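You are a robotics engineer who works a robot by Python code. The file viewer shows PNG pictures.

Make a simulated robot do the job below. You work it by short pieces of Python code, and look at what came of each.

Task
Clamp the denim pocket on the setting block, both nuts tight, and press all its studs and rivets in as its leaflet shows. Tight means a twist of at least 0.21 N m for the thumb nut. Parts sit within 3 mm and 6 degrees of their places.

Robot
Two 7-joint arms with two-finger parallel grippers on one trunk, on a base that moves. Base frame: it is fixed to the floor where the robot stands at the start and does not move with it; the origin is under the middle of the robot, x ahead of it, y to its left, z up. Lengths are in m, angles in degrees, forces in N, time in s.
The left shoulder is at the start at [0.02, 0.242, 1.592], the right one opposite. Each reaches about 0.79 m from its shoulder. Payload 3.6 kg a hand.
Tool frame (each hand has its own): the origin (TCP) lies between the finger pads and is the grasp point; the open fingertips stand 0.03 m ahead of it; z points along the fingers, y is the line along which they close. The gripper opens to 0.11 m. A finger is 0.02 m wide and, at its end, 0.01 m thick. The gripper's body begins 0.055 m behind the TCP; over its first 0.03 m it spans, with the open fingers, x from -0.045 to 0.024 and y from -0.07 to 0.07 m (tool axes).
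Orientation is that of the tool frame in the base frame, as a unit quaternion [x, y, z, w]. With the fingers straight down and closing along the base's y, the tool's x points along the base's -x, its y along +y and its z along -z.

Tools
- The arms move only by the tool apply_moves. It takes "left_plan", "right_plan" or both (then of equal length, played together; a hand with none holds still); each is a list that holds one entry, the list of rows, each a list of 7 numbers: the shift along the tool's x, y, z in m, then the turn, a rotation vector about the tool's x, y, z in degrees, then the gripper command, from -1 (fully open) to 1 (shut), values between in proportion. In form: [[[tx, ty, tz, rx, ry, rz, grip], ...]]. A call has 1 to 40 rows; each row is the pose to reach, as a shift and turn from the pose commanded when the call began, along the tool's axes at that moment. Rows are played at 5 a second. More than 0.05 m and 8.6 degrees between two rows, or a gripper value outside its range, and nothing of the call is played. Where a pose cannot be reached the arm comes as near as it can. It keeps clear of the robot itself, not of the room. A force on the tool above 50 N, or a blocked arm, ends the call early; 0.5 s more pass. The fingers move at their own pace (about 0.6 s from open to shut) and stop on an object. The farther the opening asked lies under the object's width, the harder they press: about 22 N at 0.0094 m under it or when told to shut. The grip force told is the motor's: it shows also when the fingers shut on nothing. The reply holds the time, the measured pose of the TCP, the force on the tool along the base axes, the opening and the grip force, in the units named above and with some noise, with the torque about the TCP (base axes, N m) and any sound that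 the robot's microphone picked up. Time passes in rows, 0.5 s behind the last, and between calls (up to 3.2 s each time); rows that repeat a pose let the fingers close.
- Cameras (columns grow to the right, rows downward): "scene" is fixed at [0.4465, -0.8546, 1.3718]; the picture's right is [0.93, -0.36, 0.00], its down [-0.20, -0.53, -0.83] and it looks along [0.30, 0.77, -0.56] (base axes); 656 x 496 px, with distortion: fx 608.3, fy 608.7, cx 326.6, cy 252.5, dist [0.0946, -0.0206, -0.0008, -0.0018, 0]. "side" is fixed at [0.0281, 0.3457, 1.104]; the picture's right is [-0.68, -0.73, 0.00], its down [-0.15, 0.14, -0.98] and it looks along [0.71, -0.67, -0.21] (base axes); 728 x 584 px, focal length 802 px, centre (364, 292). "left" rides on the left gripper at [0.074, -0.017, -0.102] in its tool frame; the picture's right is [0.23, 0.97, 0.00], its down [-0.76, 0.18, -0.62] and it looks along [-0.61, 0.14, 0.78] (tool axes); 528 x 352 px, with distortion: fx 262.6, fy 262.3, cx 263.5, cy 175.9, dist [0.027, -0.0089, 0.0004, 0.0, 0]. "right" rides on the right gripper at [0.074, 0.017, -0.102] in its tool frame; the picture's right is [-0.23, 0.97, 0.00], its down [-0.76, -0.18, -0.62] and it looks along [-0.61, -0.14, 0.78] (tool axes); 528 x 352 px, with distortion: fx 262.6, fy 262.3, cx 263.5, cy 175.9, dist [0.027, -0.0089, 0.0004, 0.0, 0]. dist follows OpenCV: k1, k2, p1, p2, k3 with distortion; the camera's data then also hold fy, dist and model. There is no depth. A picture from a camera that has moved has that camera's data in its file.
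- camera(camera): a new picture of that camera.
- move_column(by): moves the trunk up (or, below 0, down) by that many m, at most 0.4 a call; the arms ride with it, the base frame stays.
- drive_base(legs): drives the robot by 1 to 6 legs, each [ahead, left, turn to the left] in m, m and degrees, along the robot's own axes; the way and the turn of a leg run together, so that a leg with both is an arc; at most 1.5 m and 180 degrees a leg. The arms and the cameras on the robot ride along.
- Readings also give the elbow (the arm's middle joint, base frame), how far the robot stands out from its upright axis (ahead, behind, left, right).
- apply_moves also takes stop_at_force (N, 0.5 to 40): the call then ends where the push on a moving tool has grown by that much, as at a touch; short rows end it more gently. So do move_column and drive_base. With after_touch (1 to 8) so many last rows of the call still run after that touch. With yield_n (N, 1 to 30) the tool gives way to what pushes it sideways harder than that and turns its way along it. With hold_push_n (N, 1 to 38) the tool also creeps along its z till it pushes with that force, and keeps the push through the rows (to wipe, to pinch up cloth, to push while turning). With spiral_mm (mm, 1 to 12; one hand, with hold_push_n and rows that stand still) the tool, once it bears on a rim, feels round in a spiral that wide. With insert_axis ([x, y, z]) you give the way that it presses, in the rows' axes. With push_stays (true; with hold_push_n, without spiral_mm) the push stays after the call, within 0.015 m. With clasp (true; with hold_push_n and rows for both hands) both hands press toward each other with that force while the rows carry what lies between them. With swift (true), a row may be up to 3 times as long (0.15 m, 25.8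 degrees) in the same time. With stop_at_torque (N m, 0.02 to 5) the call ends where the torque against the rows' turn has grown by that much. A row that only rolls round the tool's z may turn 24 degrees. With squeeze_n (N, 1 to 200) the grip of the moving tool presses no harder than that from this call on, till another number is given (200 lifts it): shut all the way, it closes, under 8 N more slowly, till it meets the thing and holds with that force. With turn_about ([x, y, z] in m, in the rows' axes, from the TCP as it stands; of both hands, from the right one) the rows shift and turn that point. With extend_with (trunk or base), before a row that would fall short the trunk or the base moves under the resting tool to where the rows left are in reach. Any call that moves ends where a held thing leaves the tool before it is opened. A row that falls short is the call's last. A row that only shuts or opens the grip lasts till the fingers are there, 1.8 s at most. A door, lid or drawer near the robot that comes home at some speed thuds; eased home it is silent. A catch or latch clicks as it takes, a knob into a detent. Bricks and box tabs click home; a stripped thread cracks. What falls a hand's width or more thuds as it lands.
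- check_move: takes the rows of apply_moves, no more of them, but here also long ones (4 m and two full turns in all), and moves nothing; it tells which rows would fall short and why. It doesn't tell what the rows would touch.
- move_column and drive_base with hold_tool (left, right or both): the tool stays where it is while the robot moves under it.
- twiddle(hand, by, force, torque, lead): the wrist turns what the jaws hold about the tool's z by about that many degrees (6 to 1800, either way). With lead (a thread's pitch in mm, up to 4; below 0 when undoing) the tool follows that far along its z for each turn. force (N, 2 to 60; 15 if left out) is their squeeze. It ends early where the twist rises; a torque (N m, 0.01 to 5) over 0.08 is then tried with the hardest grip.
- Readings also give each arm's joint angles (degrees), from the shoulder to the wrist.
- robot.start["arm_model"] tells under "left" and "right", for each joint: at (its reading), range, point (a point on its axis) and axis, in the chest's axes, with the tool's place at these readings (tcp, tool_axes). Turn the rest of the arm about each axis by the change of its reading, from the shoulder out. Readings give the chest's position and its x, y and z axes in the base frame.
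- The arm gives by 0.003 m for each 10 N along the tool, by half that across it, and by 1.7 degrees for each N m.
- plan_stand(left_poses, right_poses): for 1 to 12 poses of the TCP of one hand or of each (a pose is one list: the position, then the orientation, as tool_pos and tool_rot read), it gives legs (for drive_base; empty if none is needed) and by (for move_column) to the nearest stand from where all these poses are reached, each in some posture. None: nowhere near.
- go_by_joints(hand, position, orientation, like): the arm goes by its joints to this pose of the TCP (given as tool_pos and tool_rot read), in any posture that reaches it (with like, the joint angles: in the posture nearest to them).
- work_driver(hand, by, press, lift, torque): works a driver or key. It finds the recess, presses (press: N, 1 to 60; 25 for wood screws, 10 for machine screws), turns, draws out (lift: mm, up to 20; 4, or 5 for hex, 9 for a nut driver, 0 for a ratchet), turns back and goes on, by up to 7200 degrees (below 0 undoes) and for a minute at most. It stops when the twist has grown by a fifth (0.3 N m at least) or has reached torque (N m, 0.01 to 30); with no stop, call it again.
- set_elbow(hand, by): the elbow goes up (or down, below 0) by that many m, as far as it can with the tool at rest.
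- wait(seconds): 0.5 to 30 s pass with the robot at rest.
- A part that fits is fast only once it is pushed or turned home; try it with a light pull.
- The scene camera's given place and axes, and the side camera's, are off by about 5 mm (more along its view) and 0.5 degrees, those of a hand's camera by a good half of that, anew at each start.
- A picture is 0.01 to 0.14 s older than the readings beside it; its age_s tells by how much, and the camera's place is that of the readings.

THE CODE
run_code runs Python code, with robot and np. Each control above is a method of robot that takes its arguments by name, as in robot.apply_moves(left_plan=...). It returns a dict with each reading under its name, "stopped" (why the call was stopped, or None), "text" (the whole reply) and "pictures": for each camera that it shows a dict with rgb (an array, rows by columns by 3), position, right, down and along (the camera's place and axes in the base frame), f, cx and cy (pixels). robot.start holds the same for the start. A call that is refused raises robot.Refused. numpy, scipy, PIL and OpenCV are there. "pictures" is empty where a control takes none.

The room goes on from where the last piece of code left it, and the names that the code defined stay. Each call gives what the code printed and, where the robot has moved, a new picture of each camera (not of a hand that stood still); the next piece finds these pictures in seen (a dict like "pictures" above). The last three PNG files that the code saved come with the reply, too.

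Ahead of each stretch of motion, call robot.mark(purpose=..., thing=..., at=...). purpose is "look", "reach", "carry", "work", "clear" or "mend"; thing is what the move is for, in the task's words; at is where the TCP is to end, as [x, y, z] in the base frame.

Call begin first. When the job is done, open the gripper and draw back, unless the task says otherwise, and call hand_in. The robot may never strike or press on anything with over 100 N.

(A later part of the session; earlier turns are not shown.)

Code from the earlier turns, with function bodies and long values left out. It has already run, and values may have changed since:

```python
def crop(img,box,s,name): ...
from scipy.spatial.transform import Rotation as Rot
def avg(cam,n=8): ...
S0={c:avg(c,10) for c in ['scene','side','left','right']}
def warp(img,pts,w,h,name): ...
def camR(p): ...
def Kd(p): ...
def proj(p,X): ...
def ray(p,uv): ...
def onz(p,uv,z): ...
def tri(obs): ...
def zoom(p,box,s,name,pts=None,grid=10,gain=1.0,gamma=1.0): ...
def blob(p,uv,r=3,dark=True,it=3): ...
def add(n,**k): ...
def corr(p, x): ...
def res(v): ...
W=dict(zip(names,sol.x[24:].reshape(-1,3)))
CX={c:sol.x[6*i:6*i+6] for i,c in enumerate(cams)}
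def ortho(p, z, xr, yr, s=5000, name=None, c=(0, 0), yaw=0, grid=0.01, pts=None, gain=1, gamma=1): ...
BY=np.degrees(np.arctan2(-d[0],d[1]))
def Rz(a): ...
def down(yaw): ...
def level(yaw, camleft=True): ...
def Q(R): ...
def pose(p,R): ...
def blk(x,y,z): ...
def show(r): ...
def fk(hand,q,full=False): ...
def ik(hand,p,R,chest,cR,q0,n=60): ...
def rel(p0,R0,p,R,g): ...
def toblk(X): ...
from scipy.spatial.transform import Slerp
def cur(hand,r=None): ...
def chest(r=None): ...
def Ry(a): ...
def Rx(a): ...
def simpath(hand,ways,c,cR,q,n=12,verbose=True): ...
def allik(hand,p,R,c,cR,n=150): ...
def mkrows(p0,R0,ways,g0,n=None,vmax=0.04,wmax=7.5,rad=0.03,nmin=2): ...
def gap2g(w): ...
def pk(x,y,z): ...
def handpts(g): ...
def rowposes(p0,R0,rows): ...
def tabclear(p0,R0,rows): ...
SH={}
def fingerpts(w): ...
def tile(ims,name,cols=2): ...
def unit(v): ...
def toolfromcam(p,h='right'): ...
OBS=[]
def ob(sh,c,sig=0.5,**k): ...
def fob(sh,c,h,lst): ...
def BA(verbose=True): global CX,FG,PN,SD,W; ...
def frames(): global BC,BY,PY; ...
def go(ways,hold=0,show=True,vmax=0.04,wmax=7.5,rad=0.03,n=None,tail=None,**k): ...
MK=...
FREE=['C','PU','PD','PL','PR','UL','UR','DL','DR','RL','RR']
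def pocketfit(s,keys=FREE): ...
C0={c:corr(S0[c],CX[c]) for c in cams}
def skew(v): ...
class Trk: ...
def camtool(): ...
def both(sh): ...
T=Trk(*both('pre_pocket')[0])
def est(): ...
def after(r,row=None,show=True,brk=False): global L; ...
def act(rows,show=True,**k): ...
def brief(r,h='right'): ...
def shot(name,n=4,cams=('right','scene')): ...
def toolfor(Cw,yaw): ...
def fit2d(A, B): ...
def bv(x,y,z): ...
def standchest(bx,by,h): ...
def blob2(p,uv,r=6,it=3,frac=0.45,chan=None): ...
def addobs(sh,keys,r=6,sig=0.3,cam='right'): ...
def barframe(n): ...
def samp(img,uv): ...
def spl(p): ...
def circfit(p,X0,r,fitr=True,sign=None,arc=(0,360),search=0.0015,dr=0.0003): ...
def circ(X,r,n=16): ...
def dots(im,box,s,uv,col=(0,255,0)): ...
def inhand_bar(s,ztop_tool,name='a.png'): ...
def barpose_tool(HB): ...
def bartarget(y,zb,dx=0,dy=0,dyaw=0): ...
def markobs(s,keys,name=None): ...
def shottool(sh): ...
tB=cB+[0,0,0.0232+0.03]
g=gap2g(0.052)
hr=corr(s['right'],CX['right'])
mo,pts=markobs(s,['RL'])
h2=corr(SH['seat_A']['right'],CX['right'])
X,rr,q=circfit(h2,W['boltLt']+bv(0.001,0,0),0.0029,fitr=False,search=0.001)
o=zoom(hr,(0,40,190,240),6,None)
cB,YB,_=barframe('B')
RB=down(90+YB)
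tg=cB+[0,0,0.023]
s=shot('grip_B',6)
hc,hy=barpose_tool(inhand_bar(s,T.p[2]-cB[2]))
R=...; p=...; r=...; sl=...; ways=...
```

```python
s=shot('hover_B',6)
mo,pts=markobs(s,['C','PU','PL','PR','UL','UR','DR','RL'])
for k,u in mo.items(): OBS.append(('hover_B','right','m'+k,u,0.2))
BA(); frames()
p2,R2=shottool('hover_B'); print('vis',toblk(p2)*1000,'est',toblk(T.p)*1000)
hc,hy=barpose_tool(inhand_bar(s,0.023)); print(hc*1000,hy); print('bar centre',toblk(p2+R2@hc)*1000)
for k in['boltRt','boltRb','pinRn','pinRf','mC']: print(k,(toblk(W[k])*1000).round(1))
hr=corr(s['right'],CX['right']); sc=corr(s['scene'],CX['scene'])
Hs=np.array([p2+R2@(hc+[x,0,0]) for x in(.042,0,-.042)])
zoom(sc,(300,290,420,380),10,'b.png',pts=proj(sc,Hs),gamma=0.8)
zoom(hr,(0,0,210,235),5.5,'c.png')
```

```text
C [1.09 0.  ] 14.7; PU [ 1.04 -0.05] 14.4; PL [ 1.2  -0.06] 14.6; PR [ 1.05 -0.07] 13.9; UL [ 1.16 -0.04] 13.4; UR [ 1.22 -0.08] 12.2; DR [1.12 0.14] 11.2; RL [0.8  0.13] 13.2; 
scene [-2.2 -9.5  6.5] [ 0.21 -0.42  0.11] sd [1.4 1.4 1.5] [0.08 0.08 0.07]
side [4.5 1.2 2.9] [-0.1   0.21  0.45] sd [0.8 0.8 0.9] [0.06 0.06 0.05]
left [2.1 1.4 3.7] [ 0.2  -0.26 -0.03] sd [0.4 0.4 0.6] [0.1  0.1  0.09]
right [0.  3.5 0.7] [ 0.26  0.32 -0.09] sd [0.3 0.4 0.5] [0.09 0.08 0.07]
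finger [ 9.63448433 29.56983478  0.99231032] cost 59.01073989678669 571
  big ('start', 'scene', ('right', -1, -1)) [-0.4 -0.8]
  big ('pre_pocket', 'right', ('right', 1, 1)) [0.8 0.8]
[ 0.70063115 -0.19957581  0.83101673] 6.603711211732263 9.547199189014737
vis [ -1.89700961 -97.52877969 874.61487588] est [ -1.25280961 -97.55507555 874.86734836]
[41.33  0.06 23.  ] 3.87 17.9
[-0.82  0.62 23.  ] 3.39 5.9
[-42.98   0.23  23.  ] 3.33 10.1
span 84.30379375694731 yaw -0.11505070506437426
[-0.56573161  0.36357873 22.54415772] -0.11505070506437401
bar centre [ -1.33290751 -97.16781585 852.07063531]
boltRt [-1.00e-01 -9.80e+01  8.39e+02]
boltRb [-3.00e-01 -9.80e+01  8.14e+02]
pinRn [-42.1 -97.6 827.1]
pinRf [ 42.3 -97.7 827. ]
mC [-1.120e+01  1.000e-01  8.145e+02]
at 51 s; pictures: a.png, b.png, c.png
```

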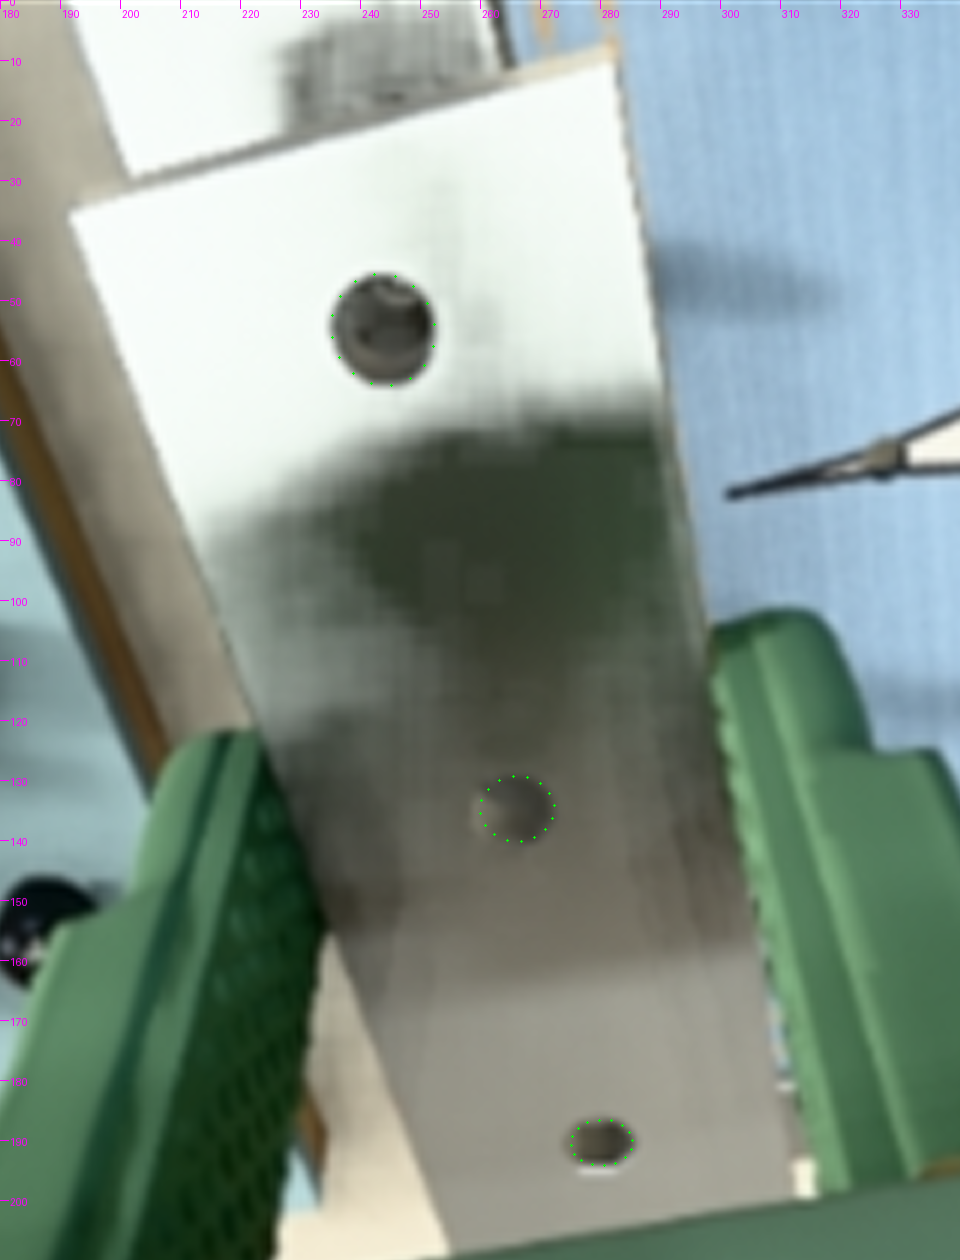

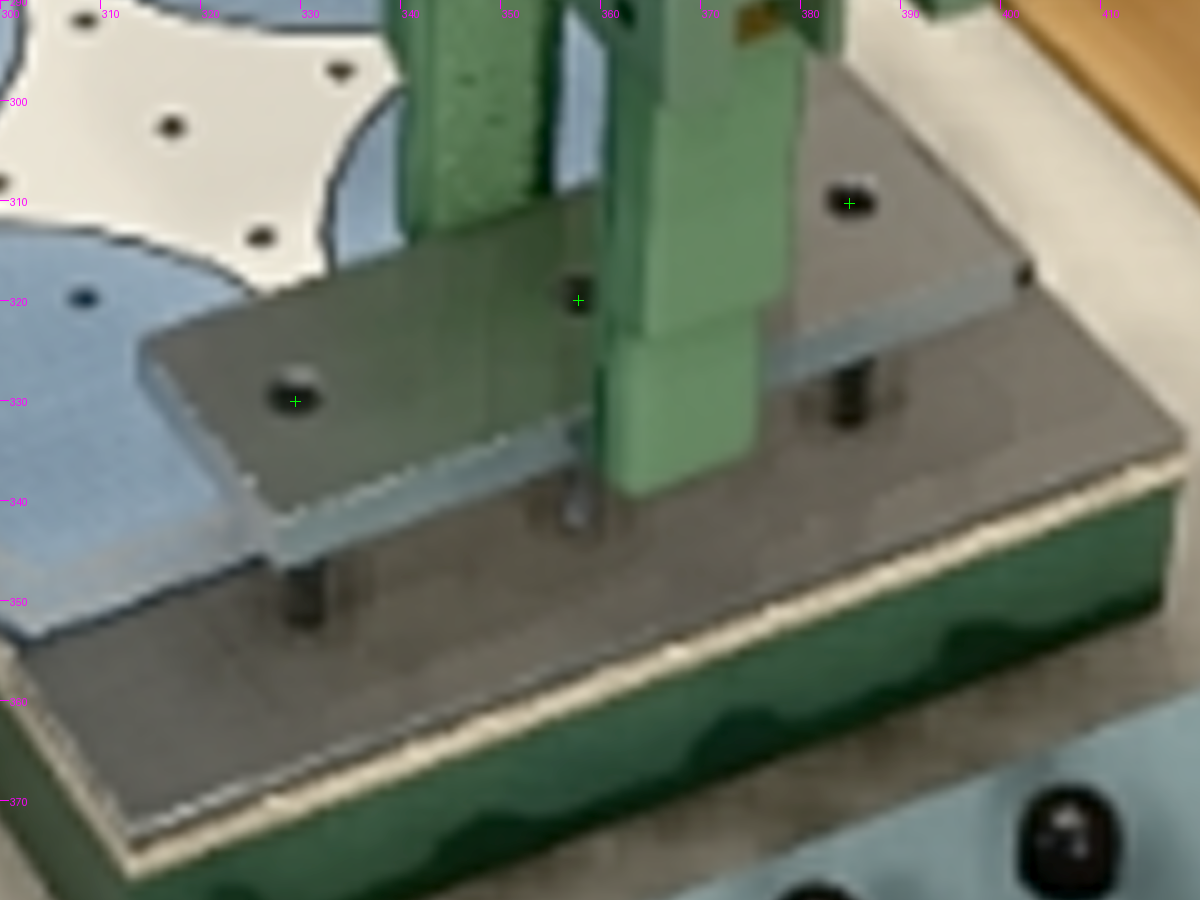

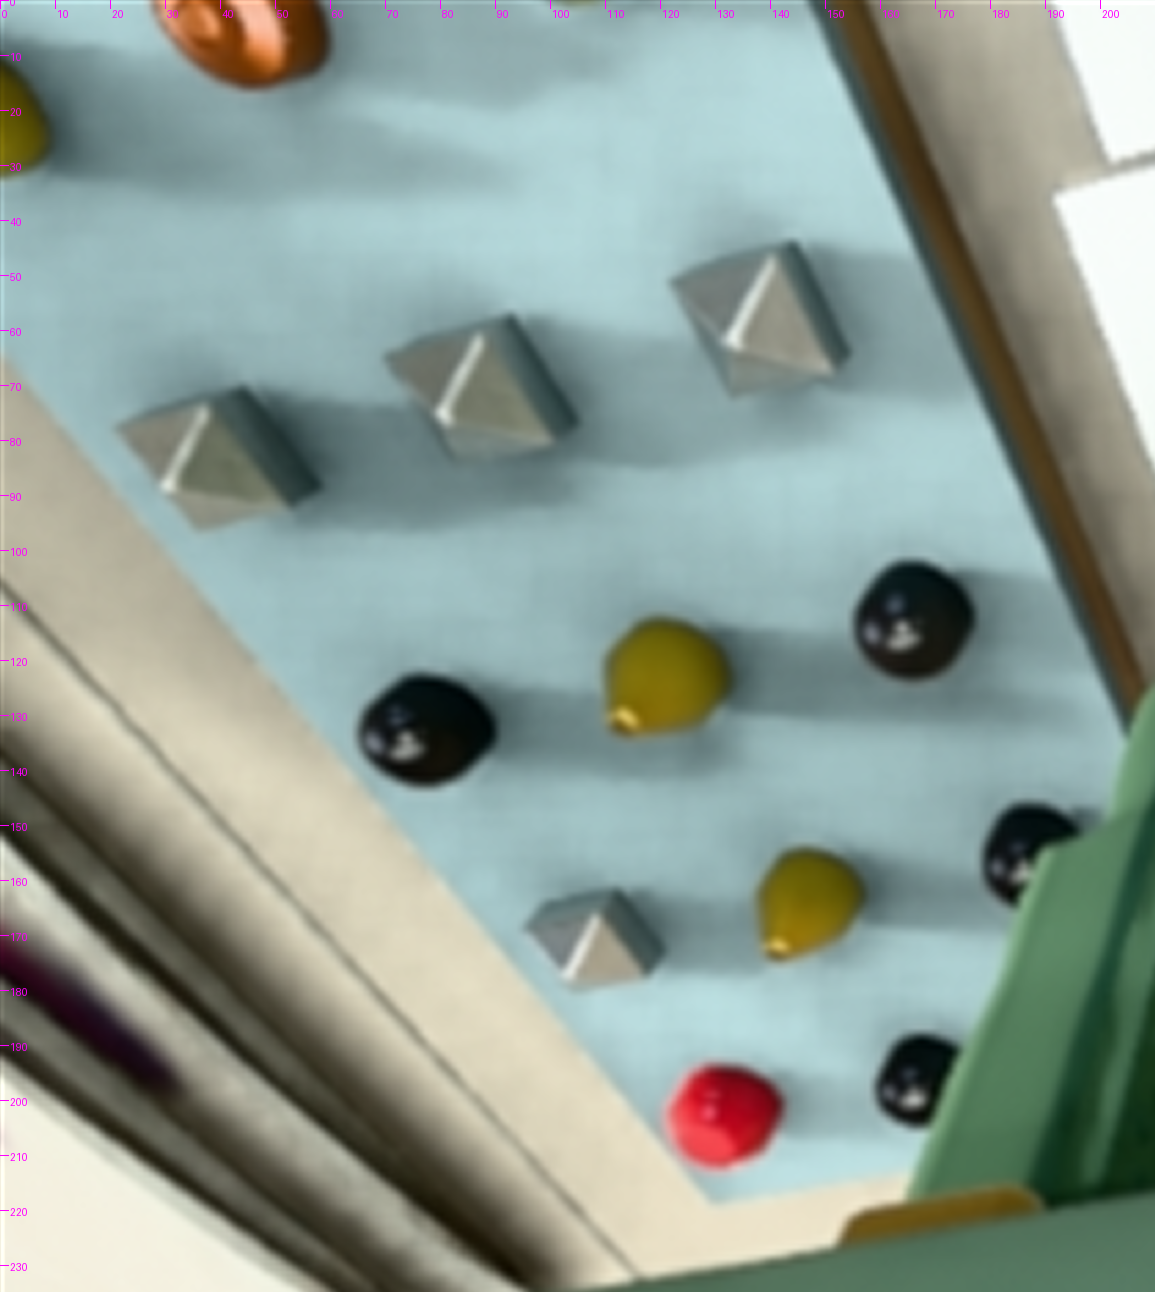

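```python
s_=s; s=SH['grip_B']; hc,hy=barpose_tool(inhand_bar(s,0.023,'x.png')); print(hc*1000,hy); s=s_
import os; os.remove('x.png')
def setT(p,R,sp=0.0002,sr=0.05):
    T.p=p.copy(); T.R=R.copy(); T.reset(sp,sr)
setT(p2,R2)
pt,Rt=bartarget(-0.0978,0.8145-0.0015); ph,_=bartarget(-0.0978,0.8415)
robot.mark(purpose='carry',thing='right clamp bar',at=pt.tolist())
r=go([(ph,Rt,1),(pt,Rt,1)],vmax=0.004,rad=0.001,hold=1,stop_at_force=4)
s=shot('seat_B',6); hr=corr(s['right'],CX['right'])
tile([zoom(hr,(225,35,265,75),16,None,grid=5),zoom(hr,(245,118,285,158),16,None,grid=5)],'a.png')
```

```text
[41.31  0.2  23.  ] 3.84 12.9
[-0.94  0.1  23.  ] 3.64 12.2
[-4.28e+01  3.00e-02  2.30e+01] 3.43 12.3
span 84.1161571820447 yaw 0.11641788627582356
[-0.71194052  0.13348147 22.82578715] 0.11641788627582322
t 53.5 stop None | pos [ 0.7123 -0.2971  0.8442] F [-0.6, -0.5, -0.6]  T [-0.02, 0.0, -0.02] gap 0.0395 gf 21.5 q [123.9, 70.4, -122.9, 109.3, 117.1, -88.3, 62.5]
   est blk [-4.000e-01 -9.790e+01  8.441e+02] meas blk [ 3.000e-01 -9.780e+01  8.446e+02] rot vs down [-0.01 -0.11  0.21] innov [ 1.1 -0.2  0.4] [0.6 0.7 1.2]
at 54 s; pictures: scene, right, side, a.png
```

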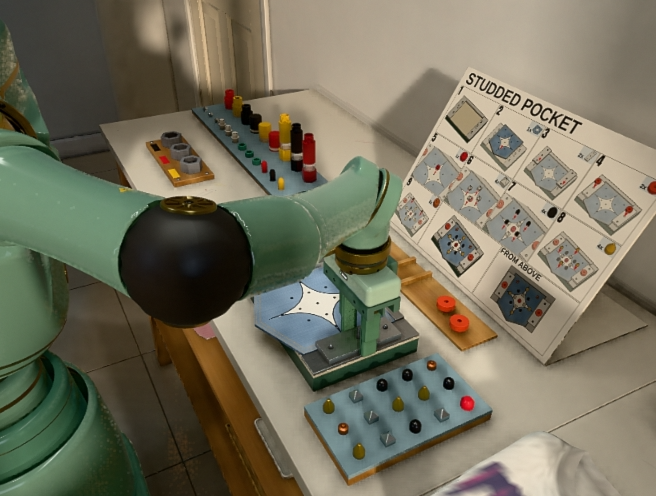

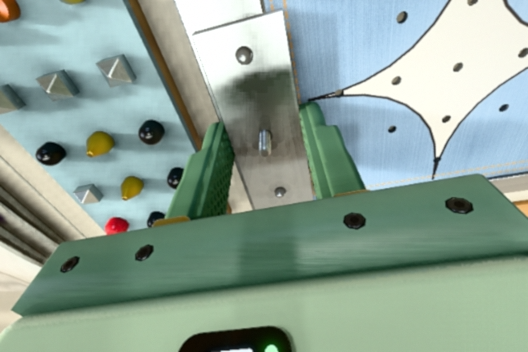

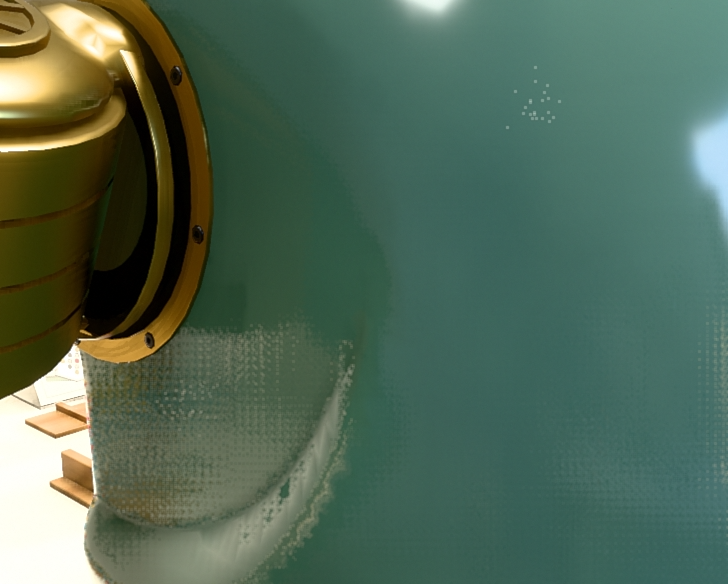

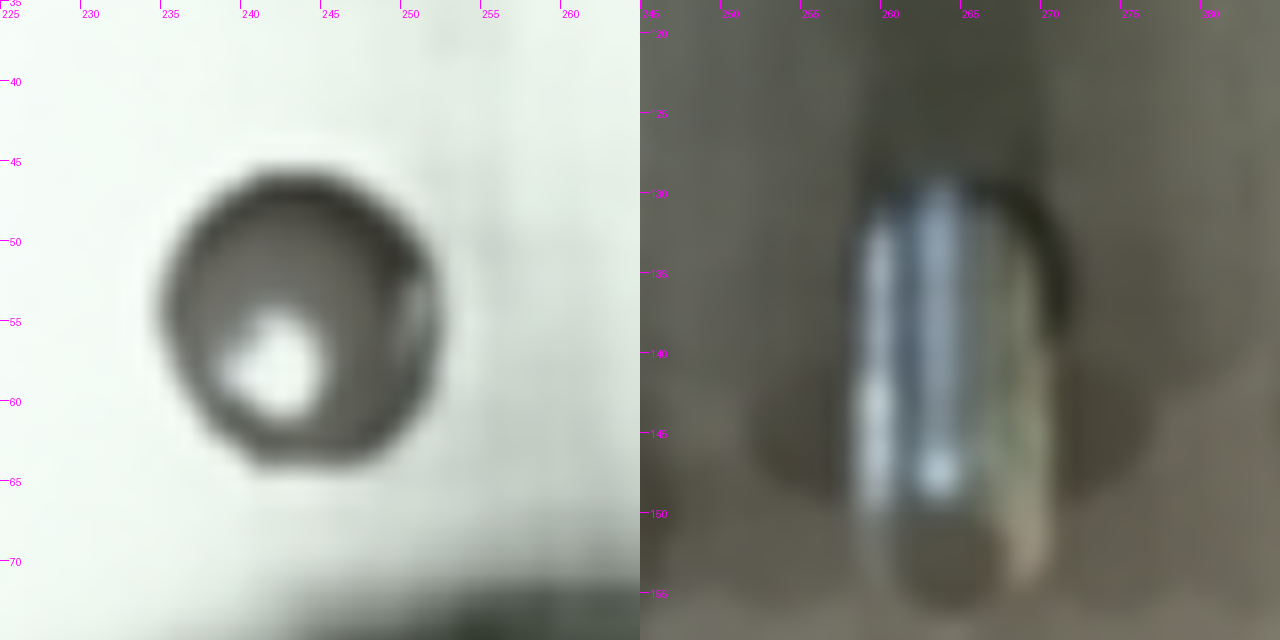

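```python
mo,pts=markobs(s,['C','PU','PR','UL','UR','DR'])
for k,u in mo.items(): OBS.append(('seat_B','right','m'+k,u,0.2))
ob('seat_B','right',0.4,boltRt=(264.2,153.2)); ob('seat_A','right',0.5,boltLt=(264.9,151.3))
BA(); frames()
for k in['boltRt','boltLt','mC','nutA','nutB']: print(k,(toblk(W[k])*1000).round(1))
print(toblk(shottool('seat_B')[0])*1000,toblk(shottool('seat_A')[0])*1000)
setT(*shottool('seat_B'))
p,R=est(); g=gap2g(0.052); RN=down(BY); tN=W['nutA']+[0,0,0.021+0.03]
robot.mark(purpose='clear',thing='right clamp bar',at=(p+[0,0,0.035]).tolist())
r=act([[0,0,0,0,0,0,g]],show=False)
robot.mark(purpose='reach',thing='left thumb nut',at=tN.tolist())
r=go([(p+[0,0,0.04],R,g),(tN+[0,0,0.025],RN,gap2g(0.036)),(tN,RN,gap2g(0.036))],vmax=0.03,rad=0.02)
s=shot('over_nutA',6); hr=corr(s['right'],CX['right'])
zoom(hr,(150,40,330,180),7,'a.png',pts=proj(hr,[W['nutA'],W['nutB']]))
```

```text
C [ 0.07 -0.34] 14.7; PU [ 0.01 -0.31] 15.4; PR [-0.09 -0.19] 13.7; UL [-0.09 -0.49] 14.5; UR [-0.05 -0.26] 13.2; DR [-0.2   0.14] 11.3; 
scene [-2.3 -9.6  6.4] [ 0.21 -0.43  0.1 ] sd [1.4 1.4 1.4] [0.08 0.08 0.07]
side [4.5 1.3 2.8] [-0.1   0.21  0.45] sd [0.8 0.8 0.9] [0.06 0.06 0.05]
left [2.1 1.4 3.7] [ 0.2  -0.26 -0.03] sd [0.4 0.4 0.6] [0.1  0.1  0.09]
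right [-0.   3.4  0.7] [ 0.28  0.29 -0.11] sd [0.2 0.4 0.5] [0.09 0.07 0.07]
finger [ 9.63837478 29.58023575  1.00246674] cost 65.88112054566817 593
  big ('start', 'scene', 'bNLb') [ 0.  -0.8]
  big ('pre_pocket', 'right', ('right', 1, 1)) [0.8 0.9]
[ 0.70074286 -0.19963392  0.83107816] 6.591137505872976 9.543941135498216
boltRt [ 1.000e-01 -9.810e+01  8.391e+02]
boltLt [1.00e-01 9.79e+01 8.39e+02]
mC [-1.140e+01  1.000e-01  8.145e+02]
nutA [168.4 -70.8 801.3]
nutB [ 158.2 -114.2  801.3]
[-3.78243081e-01 -9.76790396e+01  8.44091634e+02] [6.92424740e-02 9.78759019e+01 8.44993555e+02]
t 56.6 stop None | pos [ 0.8765 -0.2524  0.8524] F [0.1, 0.4, 0.7]  T [-0.01, 0.03, 0.0] gap 0.0365 gf 0.0 q [113.3, 38.8, -117.0, 59.9, 133.9, -89.9, 43.9]
   est blk [168.6 -71.3 852.5] meas blk [168.8 -72.1 852.9] rot vs down [ 0.05  0.06 -0.08] innov [ 0.3 -1.8  0.1] [ 0.7 -0.2  1.2]
at 57 s; pictures: scene, right, side, a.png
```

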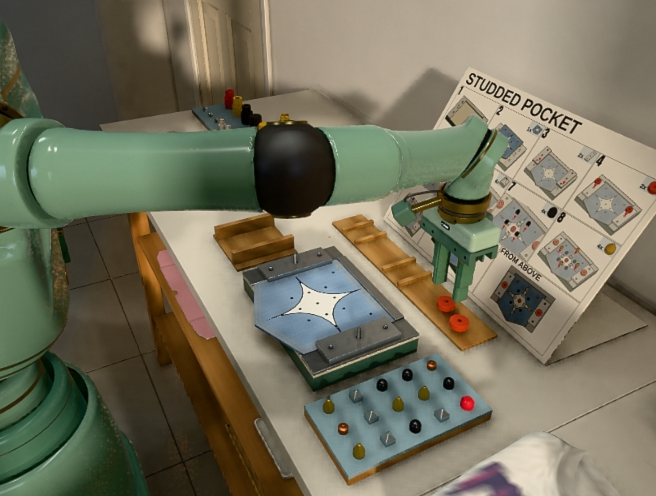

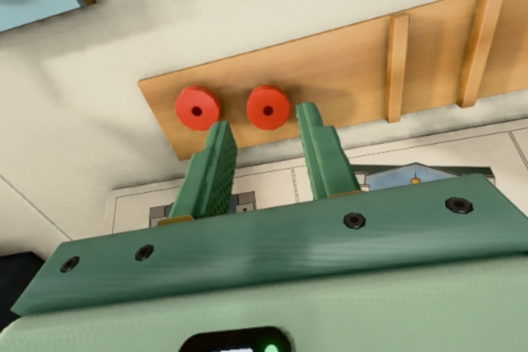

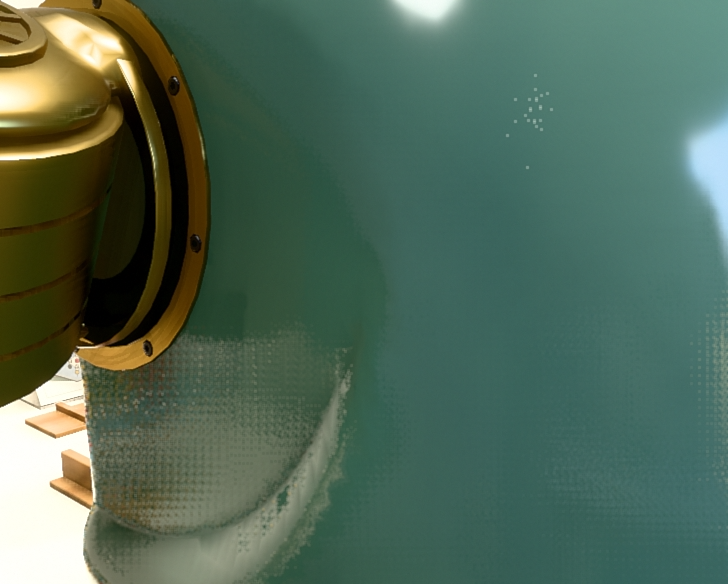

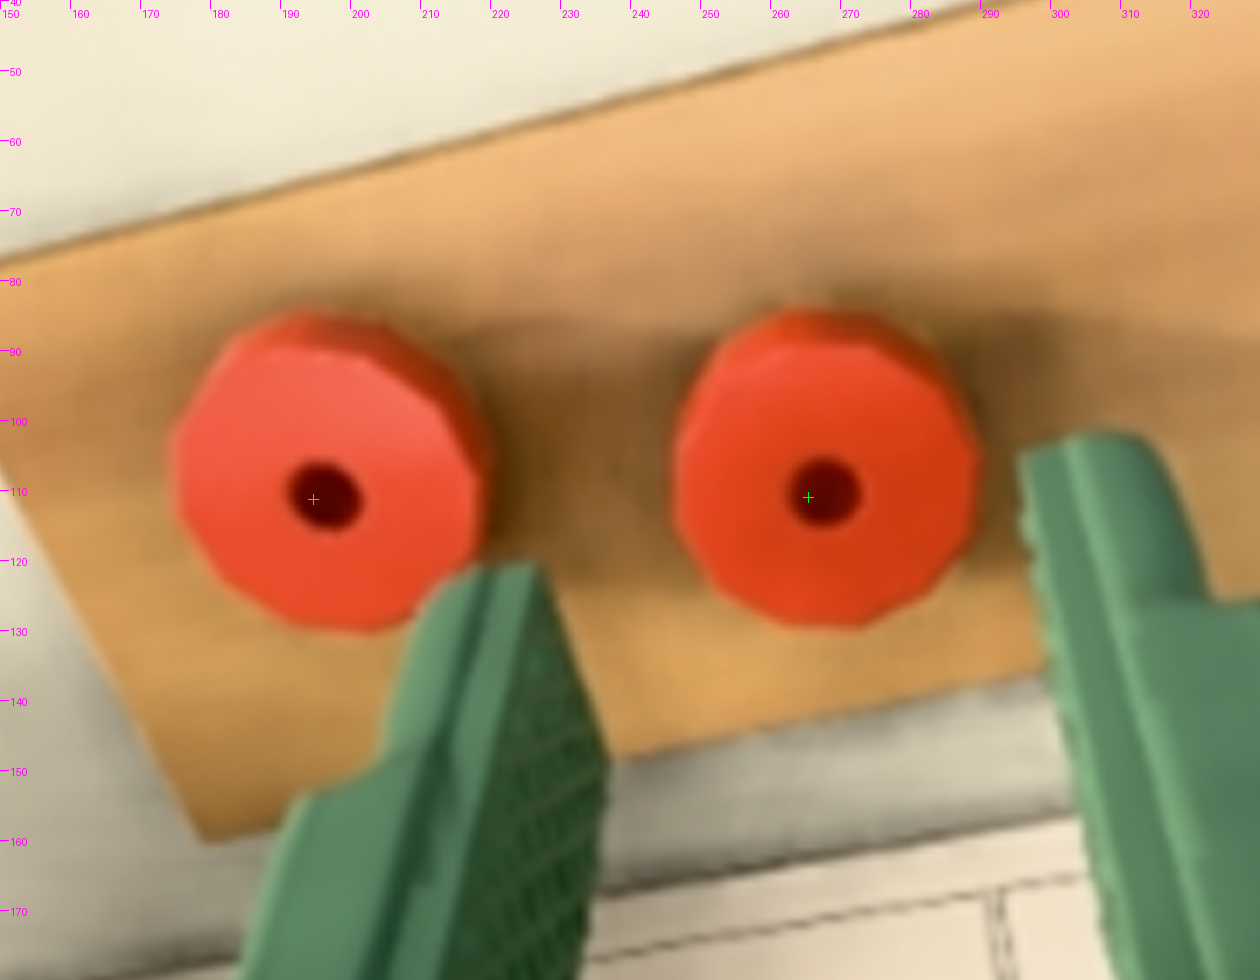

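```python
for k in('nutA','nutB'):
    X,rr,q=circfit(hr,W[k],0.0032,sign=1,search=0.002); print(k,(Rz(-BY)@(X-W[k])*1000).round(2),rr,q); OBS.append(('over_nutA','right',k,proj(hr,X)[0],0.25))
BA(); frames()
def shotcam(sh): return corr(corr(SH[sh]['right'],PN[(sh,'right')]),CX['right'])
hr=shotcam('over_nutA')
def polyfit(p,X,nside,a0,arc=None):
    img=spl(p); best=[]
    for ph in np.arange(0,360/nside,1.0):
        for a in np.arange(a0-0.001,a0+0.001,0.0001):
            an=np.radians(ph+BY+np.arange(nside)*360/nside); t=np.linspace(-0.8,0.8,5)*np.tan(np.pi/nside)*a
            N=np.stack([np.cos(an),np.sin(an),0*an],1); Tt=np.stack([-np.sin(an),np.cos(an),0*an],1)
            P=(X+N[:,None]*a+Tt[:,None]*t[None,:,None]).reshape(-1,3); Nn=np.repeat(N,5,0)
            d=samp(img,proj(p,P+Nn*0.0003))-samp(img,proj(p,P-Nn*0.0003)); best.append((np.sqrt(np.linalg.norm(d,axis=1)+1).mean(),ph,a))
    return max(best)
NP={}
for k in('nutA','nutB'): print(k,W[k].round(4),toblk(W[k])*1000); NP[k]=polyfit(hr,W[k],12,0.0132); print(NP[k])
tile([ortho(hr,W[k][2],(-.02,.02),(-.02,.02),16000,None,W[k],BY,grid=0.005) for k in('nutA','nutB')]+[ortho(C0['side'],W['nutA'][2],(-.02,.02),(-.02,.02),1,None,W['nutA'],BY) if False else zoom(S0['side'],(236,338,300,372),10,None),zoom(S0['scene'],(425,290,480,340),12,None)],'a.png')
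print(toblk(shottool('over_nutA')[0])*1000)
```

```text
nutA [-0.13  1.5   0.  ] 0.003276892111686954 9.099234925312192
nutB [-0.    1.16  0.  ] 0.0032251827064595172 10.996070394495431
scene [-2.2 -9.3  6.9] [ 0.2  -0.42  0.11] sd [1.4 1.4 1.3] [0.08 0.08 0.07]
side [4.8 1.1 2.9] [-0.08  0.24  0.45] sd [0.8 0.8 0.9] [0.06 0.06 0.05]
left [2.1 1.4 3.8] [ 0.2  -0.28 -0.03] sd [0.4 0.4 0.6] [0.1  0.1  0.09]
right [-0.1  3.5  0.7] [ 0.28  0.29 -0.1 ] sd [0.2 0.4 0.5] [0.09 0.07 0.07]
finger [ 9.63528136 29.55171474  0.97906267] cost 67.60230045249813 603
  big ('start', 'scene', ('right', -1, -1)) [-0.4 -0.8]
  big ('pre_pocket', 'right', ('right', 1, 1)) [0.8 0.8]
[ 0.70079569 -0.19948808  0.83096738] 6.606768661157918 9.550180304567686
nutA [ 0.876  -0.2496  0.8011] [168.31424766 -69.90120805 801.07079922]
(np.float64(5.585115271452262), np.float64(15.0), np.float64(0.013499999999999991))
nutB [ 0.8711 -0.2943  0.801 ] [ 158.26665157 -113.77460725  801.02988306]
(np.float64(5.861055828249491), np.float64(9.0), np.float64(0.013499999999999991))
[168.44555333 -71.88182019 852.51569747]
at 57 s; pictures: a.png
```

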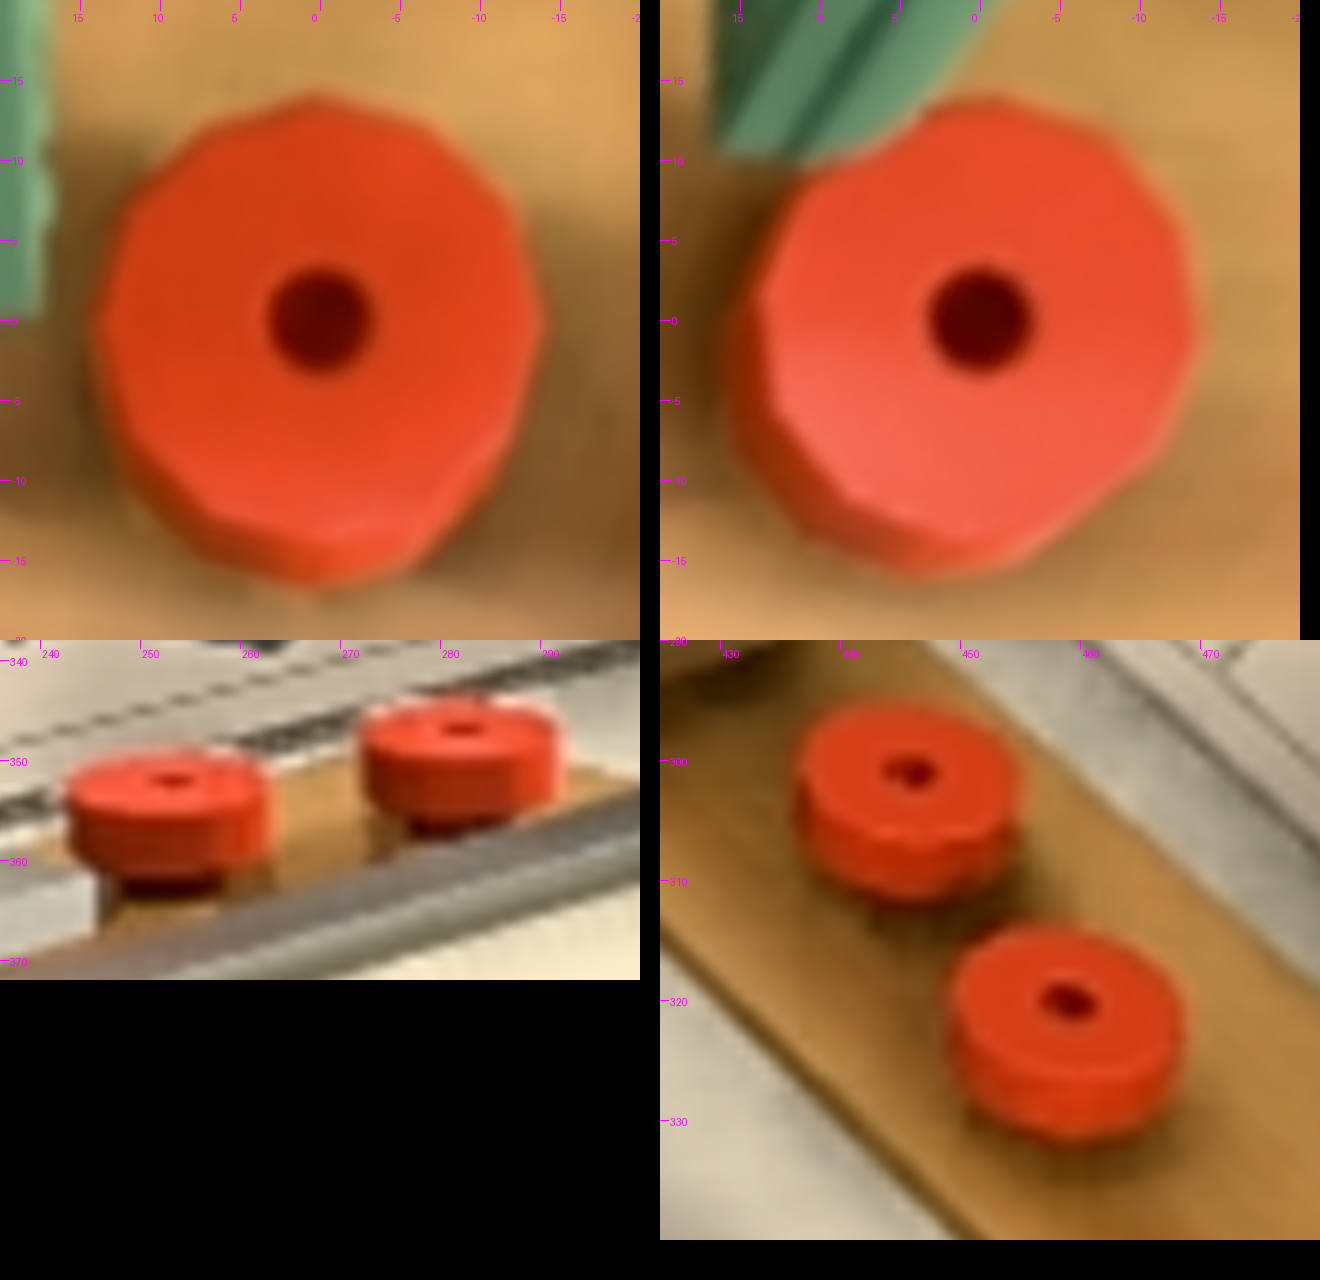

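```python
setT(*shottool('over_nutA'),sp=0.0003)
RN=down(BY+15); tg=W['nutA']+[0,0,0.0206]; g=gap2g(0.033)
robot.mark(purpose='reach',thing='left thumb nut',at=tg.tolist())
r=go([(tg+[0,0,0.014],RN,g),(tg,RN,g)],vmax=0.01,rad=0.005,tail=[1.0])
def inhand_nut(s,zt,name='a.png'):
    hr=corr(s['right'],CX['right']); p,R=toolfromcam(s['right'])
    X,rr,q=circfit(hr,p+R@np.array([0,0,zt]),0.0032,sign=1,search=0.002); pf=polyfit(hr,X,12,0.0135)
    box=(215,90,315,190); dots(zoom(hr,box,9,None),box,9,proj(hr,np.vstack([circ(X,rr),circ(X,pf[2],36)]))).save(name)
    h=R.T@(X-p); print('nut in hand',(h*1000).round(2),'r',round(rr*1000,2),round(q,1),pf); return h
s=shot('grip_nutA',6); hn=inhand_nut(s,T.p[2]-W['nutA'][2])
```

```text
t 58.5 stop None | pos [ 0.8756 -0.2503  0.8211] F [0.4, -0.3, -0.2]  T [0.02, -0.01, 0.01] gap 0.0264 gf 22.1 q [108.4, 38.7, -113.6, 59.2, 129.4, -87.5, 28.9]
   est blk [168.1 -69.9 821.8] meas blk [167.9 -69.9 821.9] rot vs down [-1.000e-02  2.000e-02  1.485e+01] innov [-0.4 -0.7 -0.6] [-0.3  0.8  1.1]
nut in hand [-0.28 -0.11 20.69] r 3.27 8.9 (np.float64(5.663127393553494), np.float64(14.0), np.float64(0.013499999999999995))
at 59 s; pictures: scene, right, side, a.png
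```

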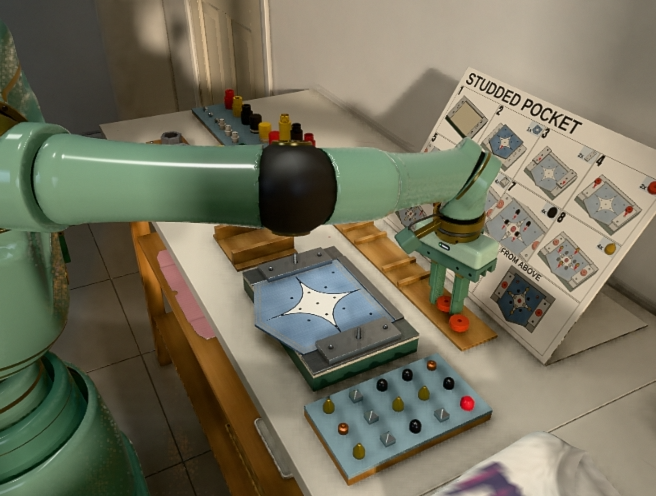

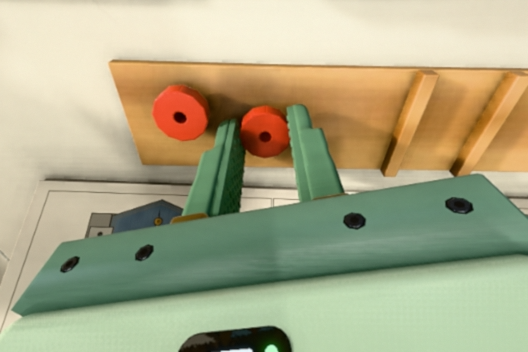

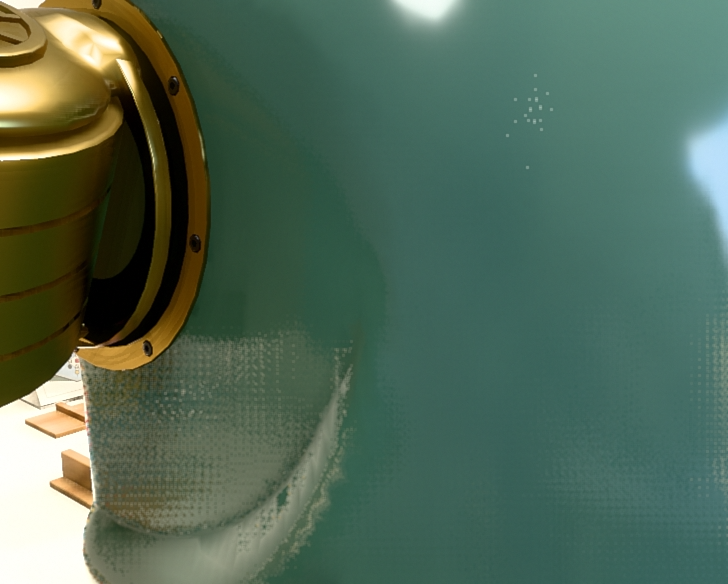

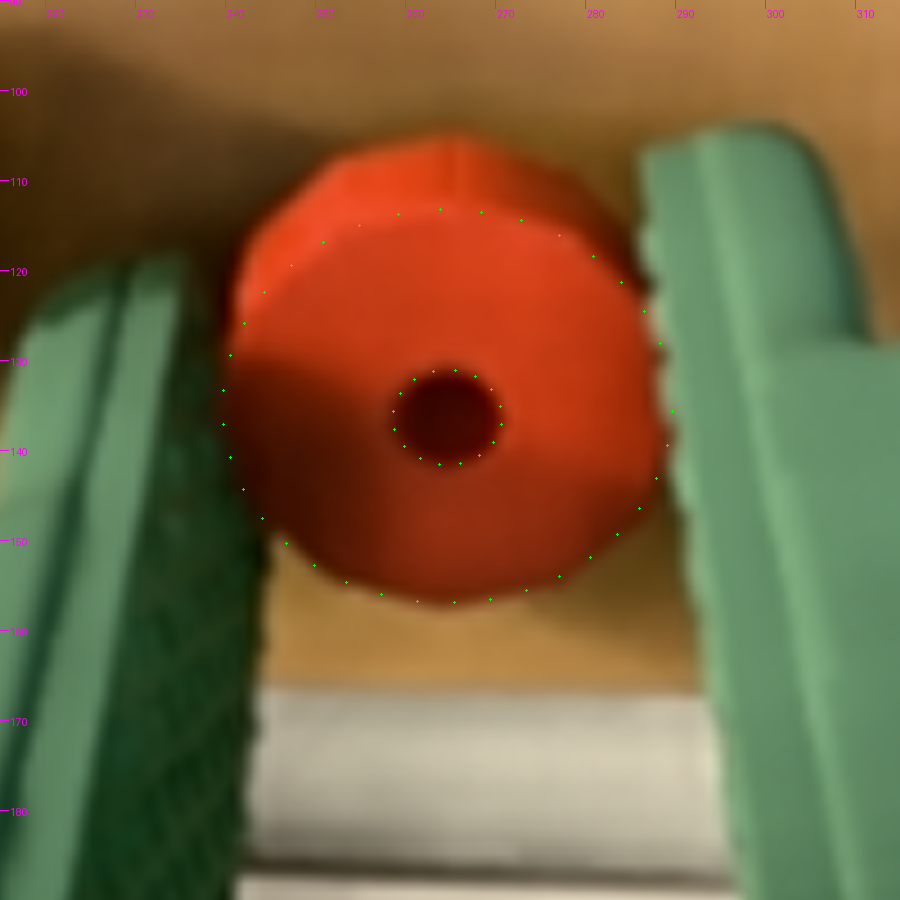

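```python
def nuttarget(key,zb,yaw):
    R=down(yaw); return np.r_[W[key][:2],zb+0.016]-R@hn,R
ph,Rh=nuttarget('boltLt',0.839+0.005,BY+105)
p,R=est(); sl=Slerp([0,1],Rot.from_matrix([R,Rh]))
ways=[(p+[0,0,0.025],R,1),(p+[-0.03,0.02,0.07],sl(0.25).as_matrix(),1),(ph+[0,0,0.014],Rh,1),(ph,Rh,1)]
rows=mkrows(p,R,ways,1,vmax=0.03,rad=0.02); print(len(rows),robot.check_move(right_plan=[rows])['text'])
robot.mark(purpose='carry',thing='left thumb nut',at=ph.tolist())
r=act(rows); print([l for l in r['text'].split('\n') if 'allow' in l])
s=shot('hover_nutA',6); hr=corr(s['right'],CX['right'])
print({k:proj(hr,W['m'+k])[0].round(0).tolist() for k in FREE})
hn=inhand_nut(s,hn[2])
```

```text
16 every row is in reach
t 62.0 stop None | pos [ 0.6879 -0.1029  0.8801] F [-0.2, -0.5, -0.6]  T [0.01, 0.04, 0.0] gap 0.0264 gf 21.8 q [113.0, 45.3, -103.9, 115.1, 121.9, -96.7, -6.6]
   est blk [-4.000e-01  9.780e+01  8.808e+02] meas blk [ -1.1  98.1 880.9] rot vs down [0.0000e+00 6.0000e-02 1.0496e+02] innov [-1.8 -0.3 -0.6] [-0.3  1.3  1.3]
["right joints allow a turn about the tool's z of: [200.0, -200.0]"]
{'C': [297.0, -113.0], 'PU': [232.0, -116.0], 'PD': [361.0, -110.0], 'PL': [291.0, -31.0], 'PR': [304.0, -221.0], 'UL': [235.0, -33.0], 'UR': [229.0, -225.0], 'DL': [346.0, -29.0], 'DR': [379.0, -216.0], 'RL': [188.0, 29.0], 'RR': [143.0, -339.0]}
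nut in hand [-0.21  0.04 20.69] r 3.32 7.6 (np.float64(7.494684439064825), np.float64(16.0), np.float64(0.013499999999999995))
at 62 s; pictures: scene, right, side, a.png
```

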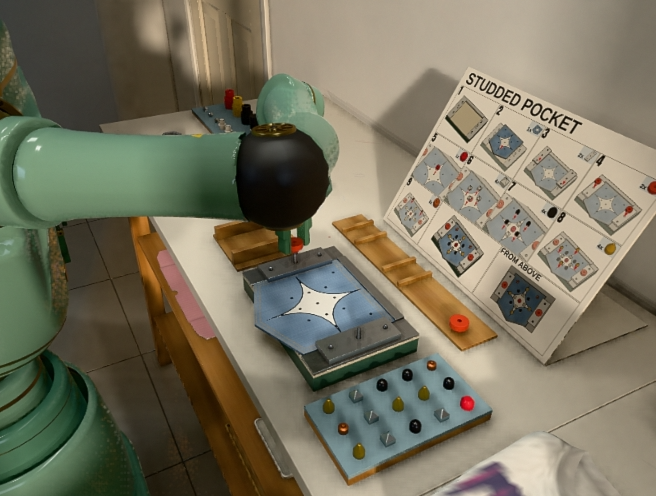

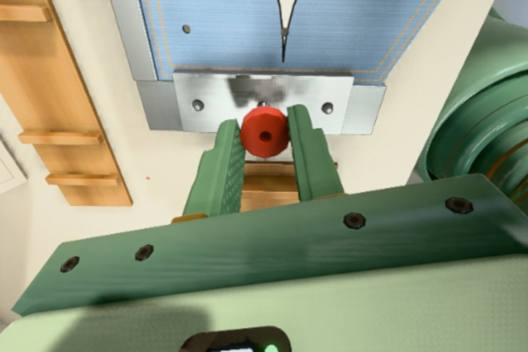

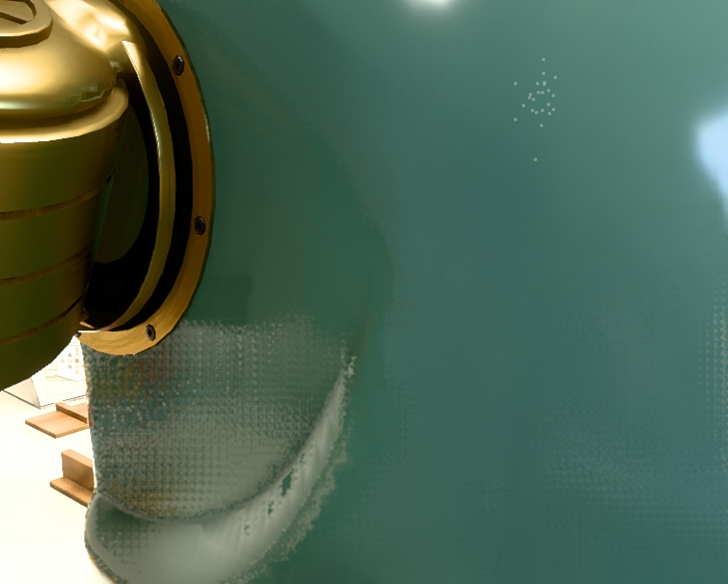

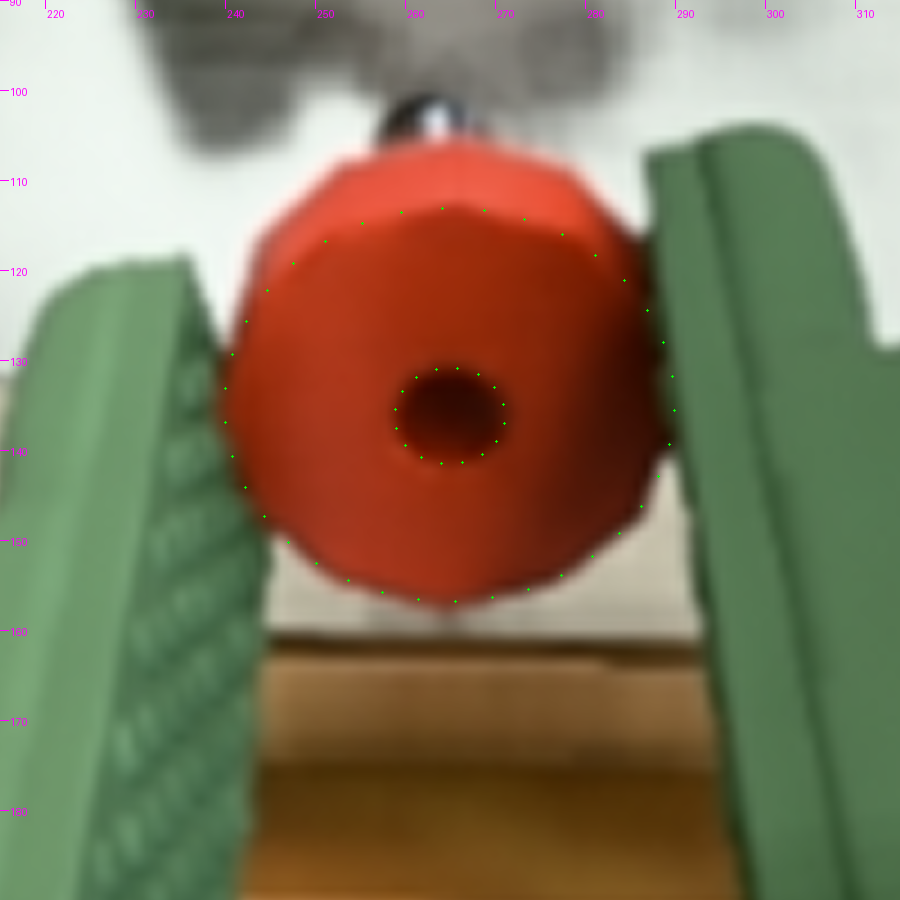

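```python
def pocketframe():
    Xb=np.array([W['m'+k] for k in FREE]); t,a,e,scl=fit2d(np.array([MK[k] for k in FREE])*0.028,Xb[:,:2]); 
    return np.r_[t,Xb[:,2].mean()],a,e,scl
PC,PYAW,e,scl=pocketframe(); print(toblk(PC)*1000,PYAW-BY,scl,(e*1000).round(2))
def hole(k): return PC+Rz(PYAW)@np.r_[np.array(MK[k])*0.028,0]
for k in('KU','KD','KL','KR'): W['m'+k]=hole(k)
mo,pts=markobs(s,['RL','KL'])
pins=[blk(x,0.0978,0.8225) for x in(-.042,0,.042)]
for P_ in (pins[0],pins[2]):
    X,rr,q=circfit(hr,P_,0.0037,fitr=False,sign=1); print((toblk(X)*1000).round(2),q)
box=(170,0,350,130); dots(zoom(hr,box,8,None,pts=proj(hr,[W['pinLn'],W['pinLf'],W['boltLt']])),box,8,np.vstack([pts]+[proj(hr,circ(x,0.0037)) for x in pins])).save('a.png')
sc=corr(s['scene'],CX['scene']); p,R=est()
zoom(sc,(265,220,325,280),14,'b.png',pts=proj(sc,[p+R@hn,p+R@hn-[0,0,0.016],W['boltLt']]),gamma=0.8)
```

```text
[-1.14035404e+01  6.15398690e-02  8.14497712e+02] -0.10589722663507217 1.0003184732164805 [[-0.   -0.04]
 [ 0.03 -0.01]
 [-0.09  0.02]
 [-0.02 -0.06]
 [ 0.03  0.01]
 [ 0.03 -0.07]
 [ 0.05 -0.01]
 [-0.08 -0.  ]
 [-0.03  0.15]
 [-0.    0.02]
 [ 0.08 -0.01]]
RL [1.22 0.09] 9.6; KL [ 0.24 -0.23] 7.5; 
[-41.02  97.29 822.5 ] 12.50465702279717
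[ 43.14  97.99 822.5 ] 11.958278229848085
at 62 s; pictures: a.png, b.png
```

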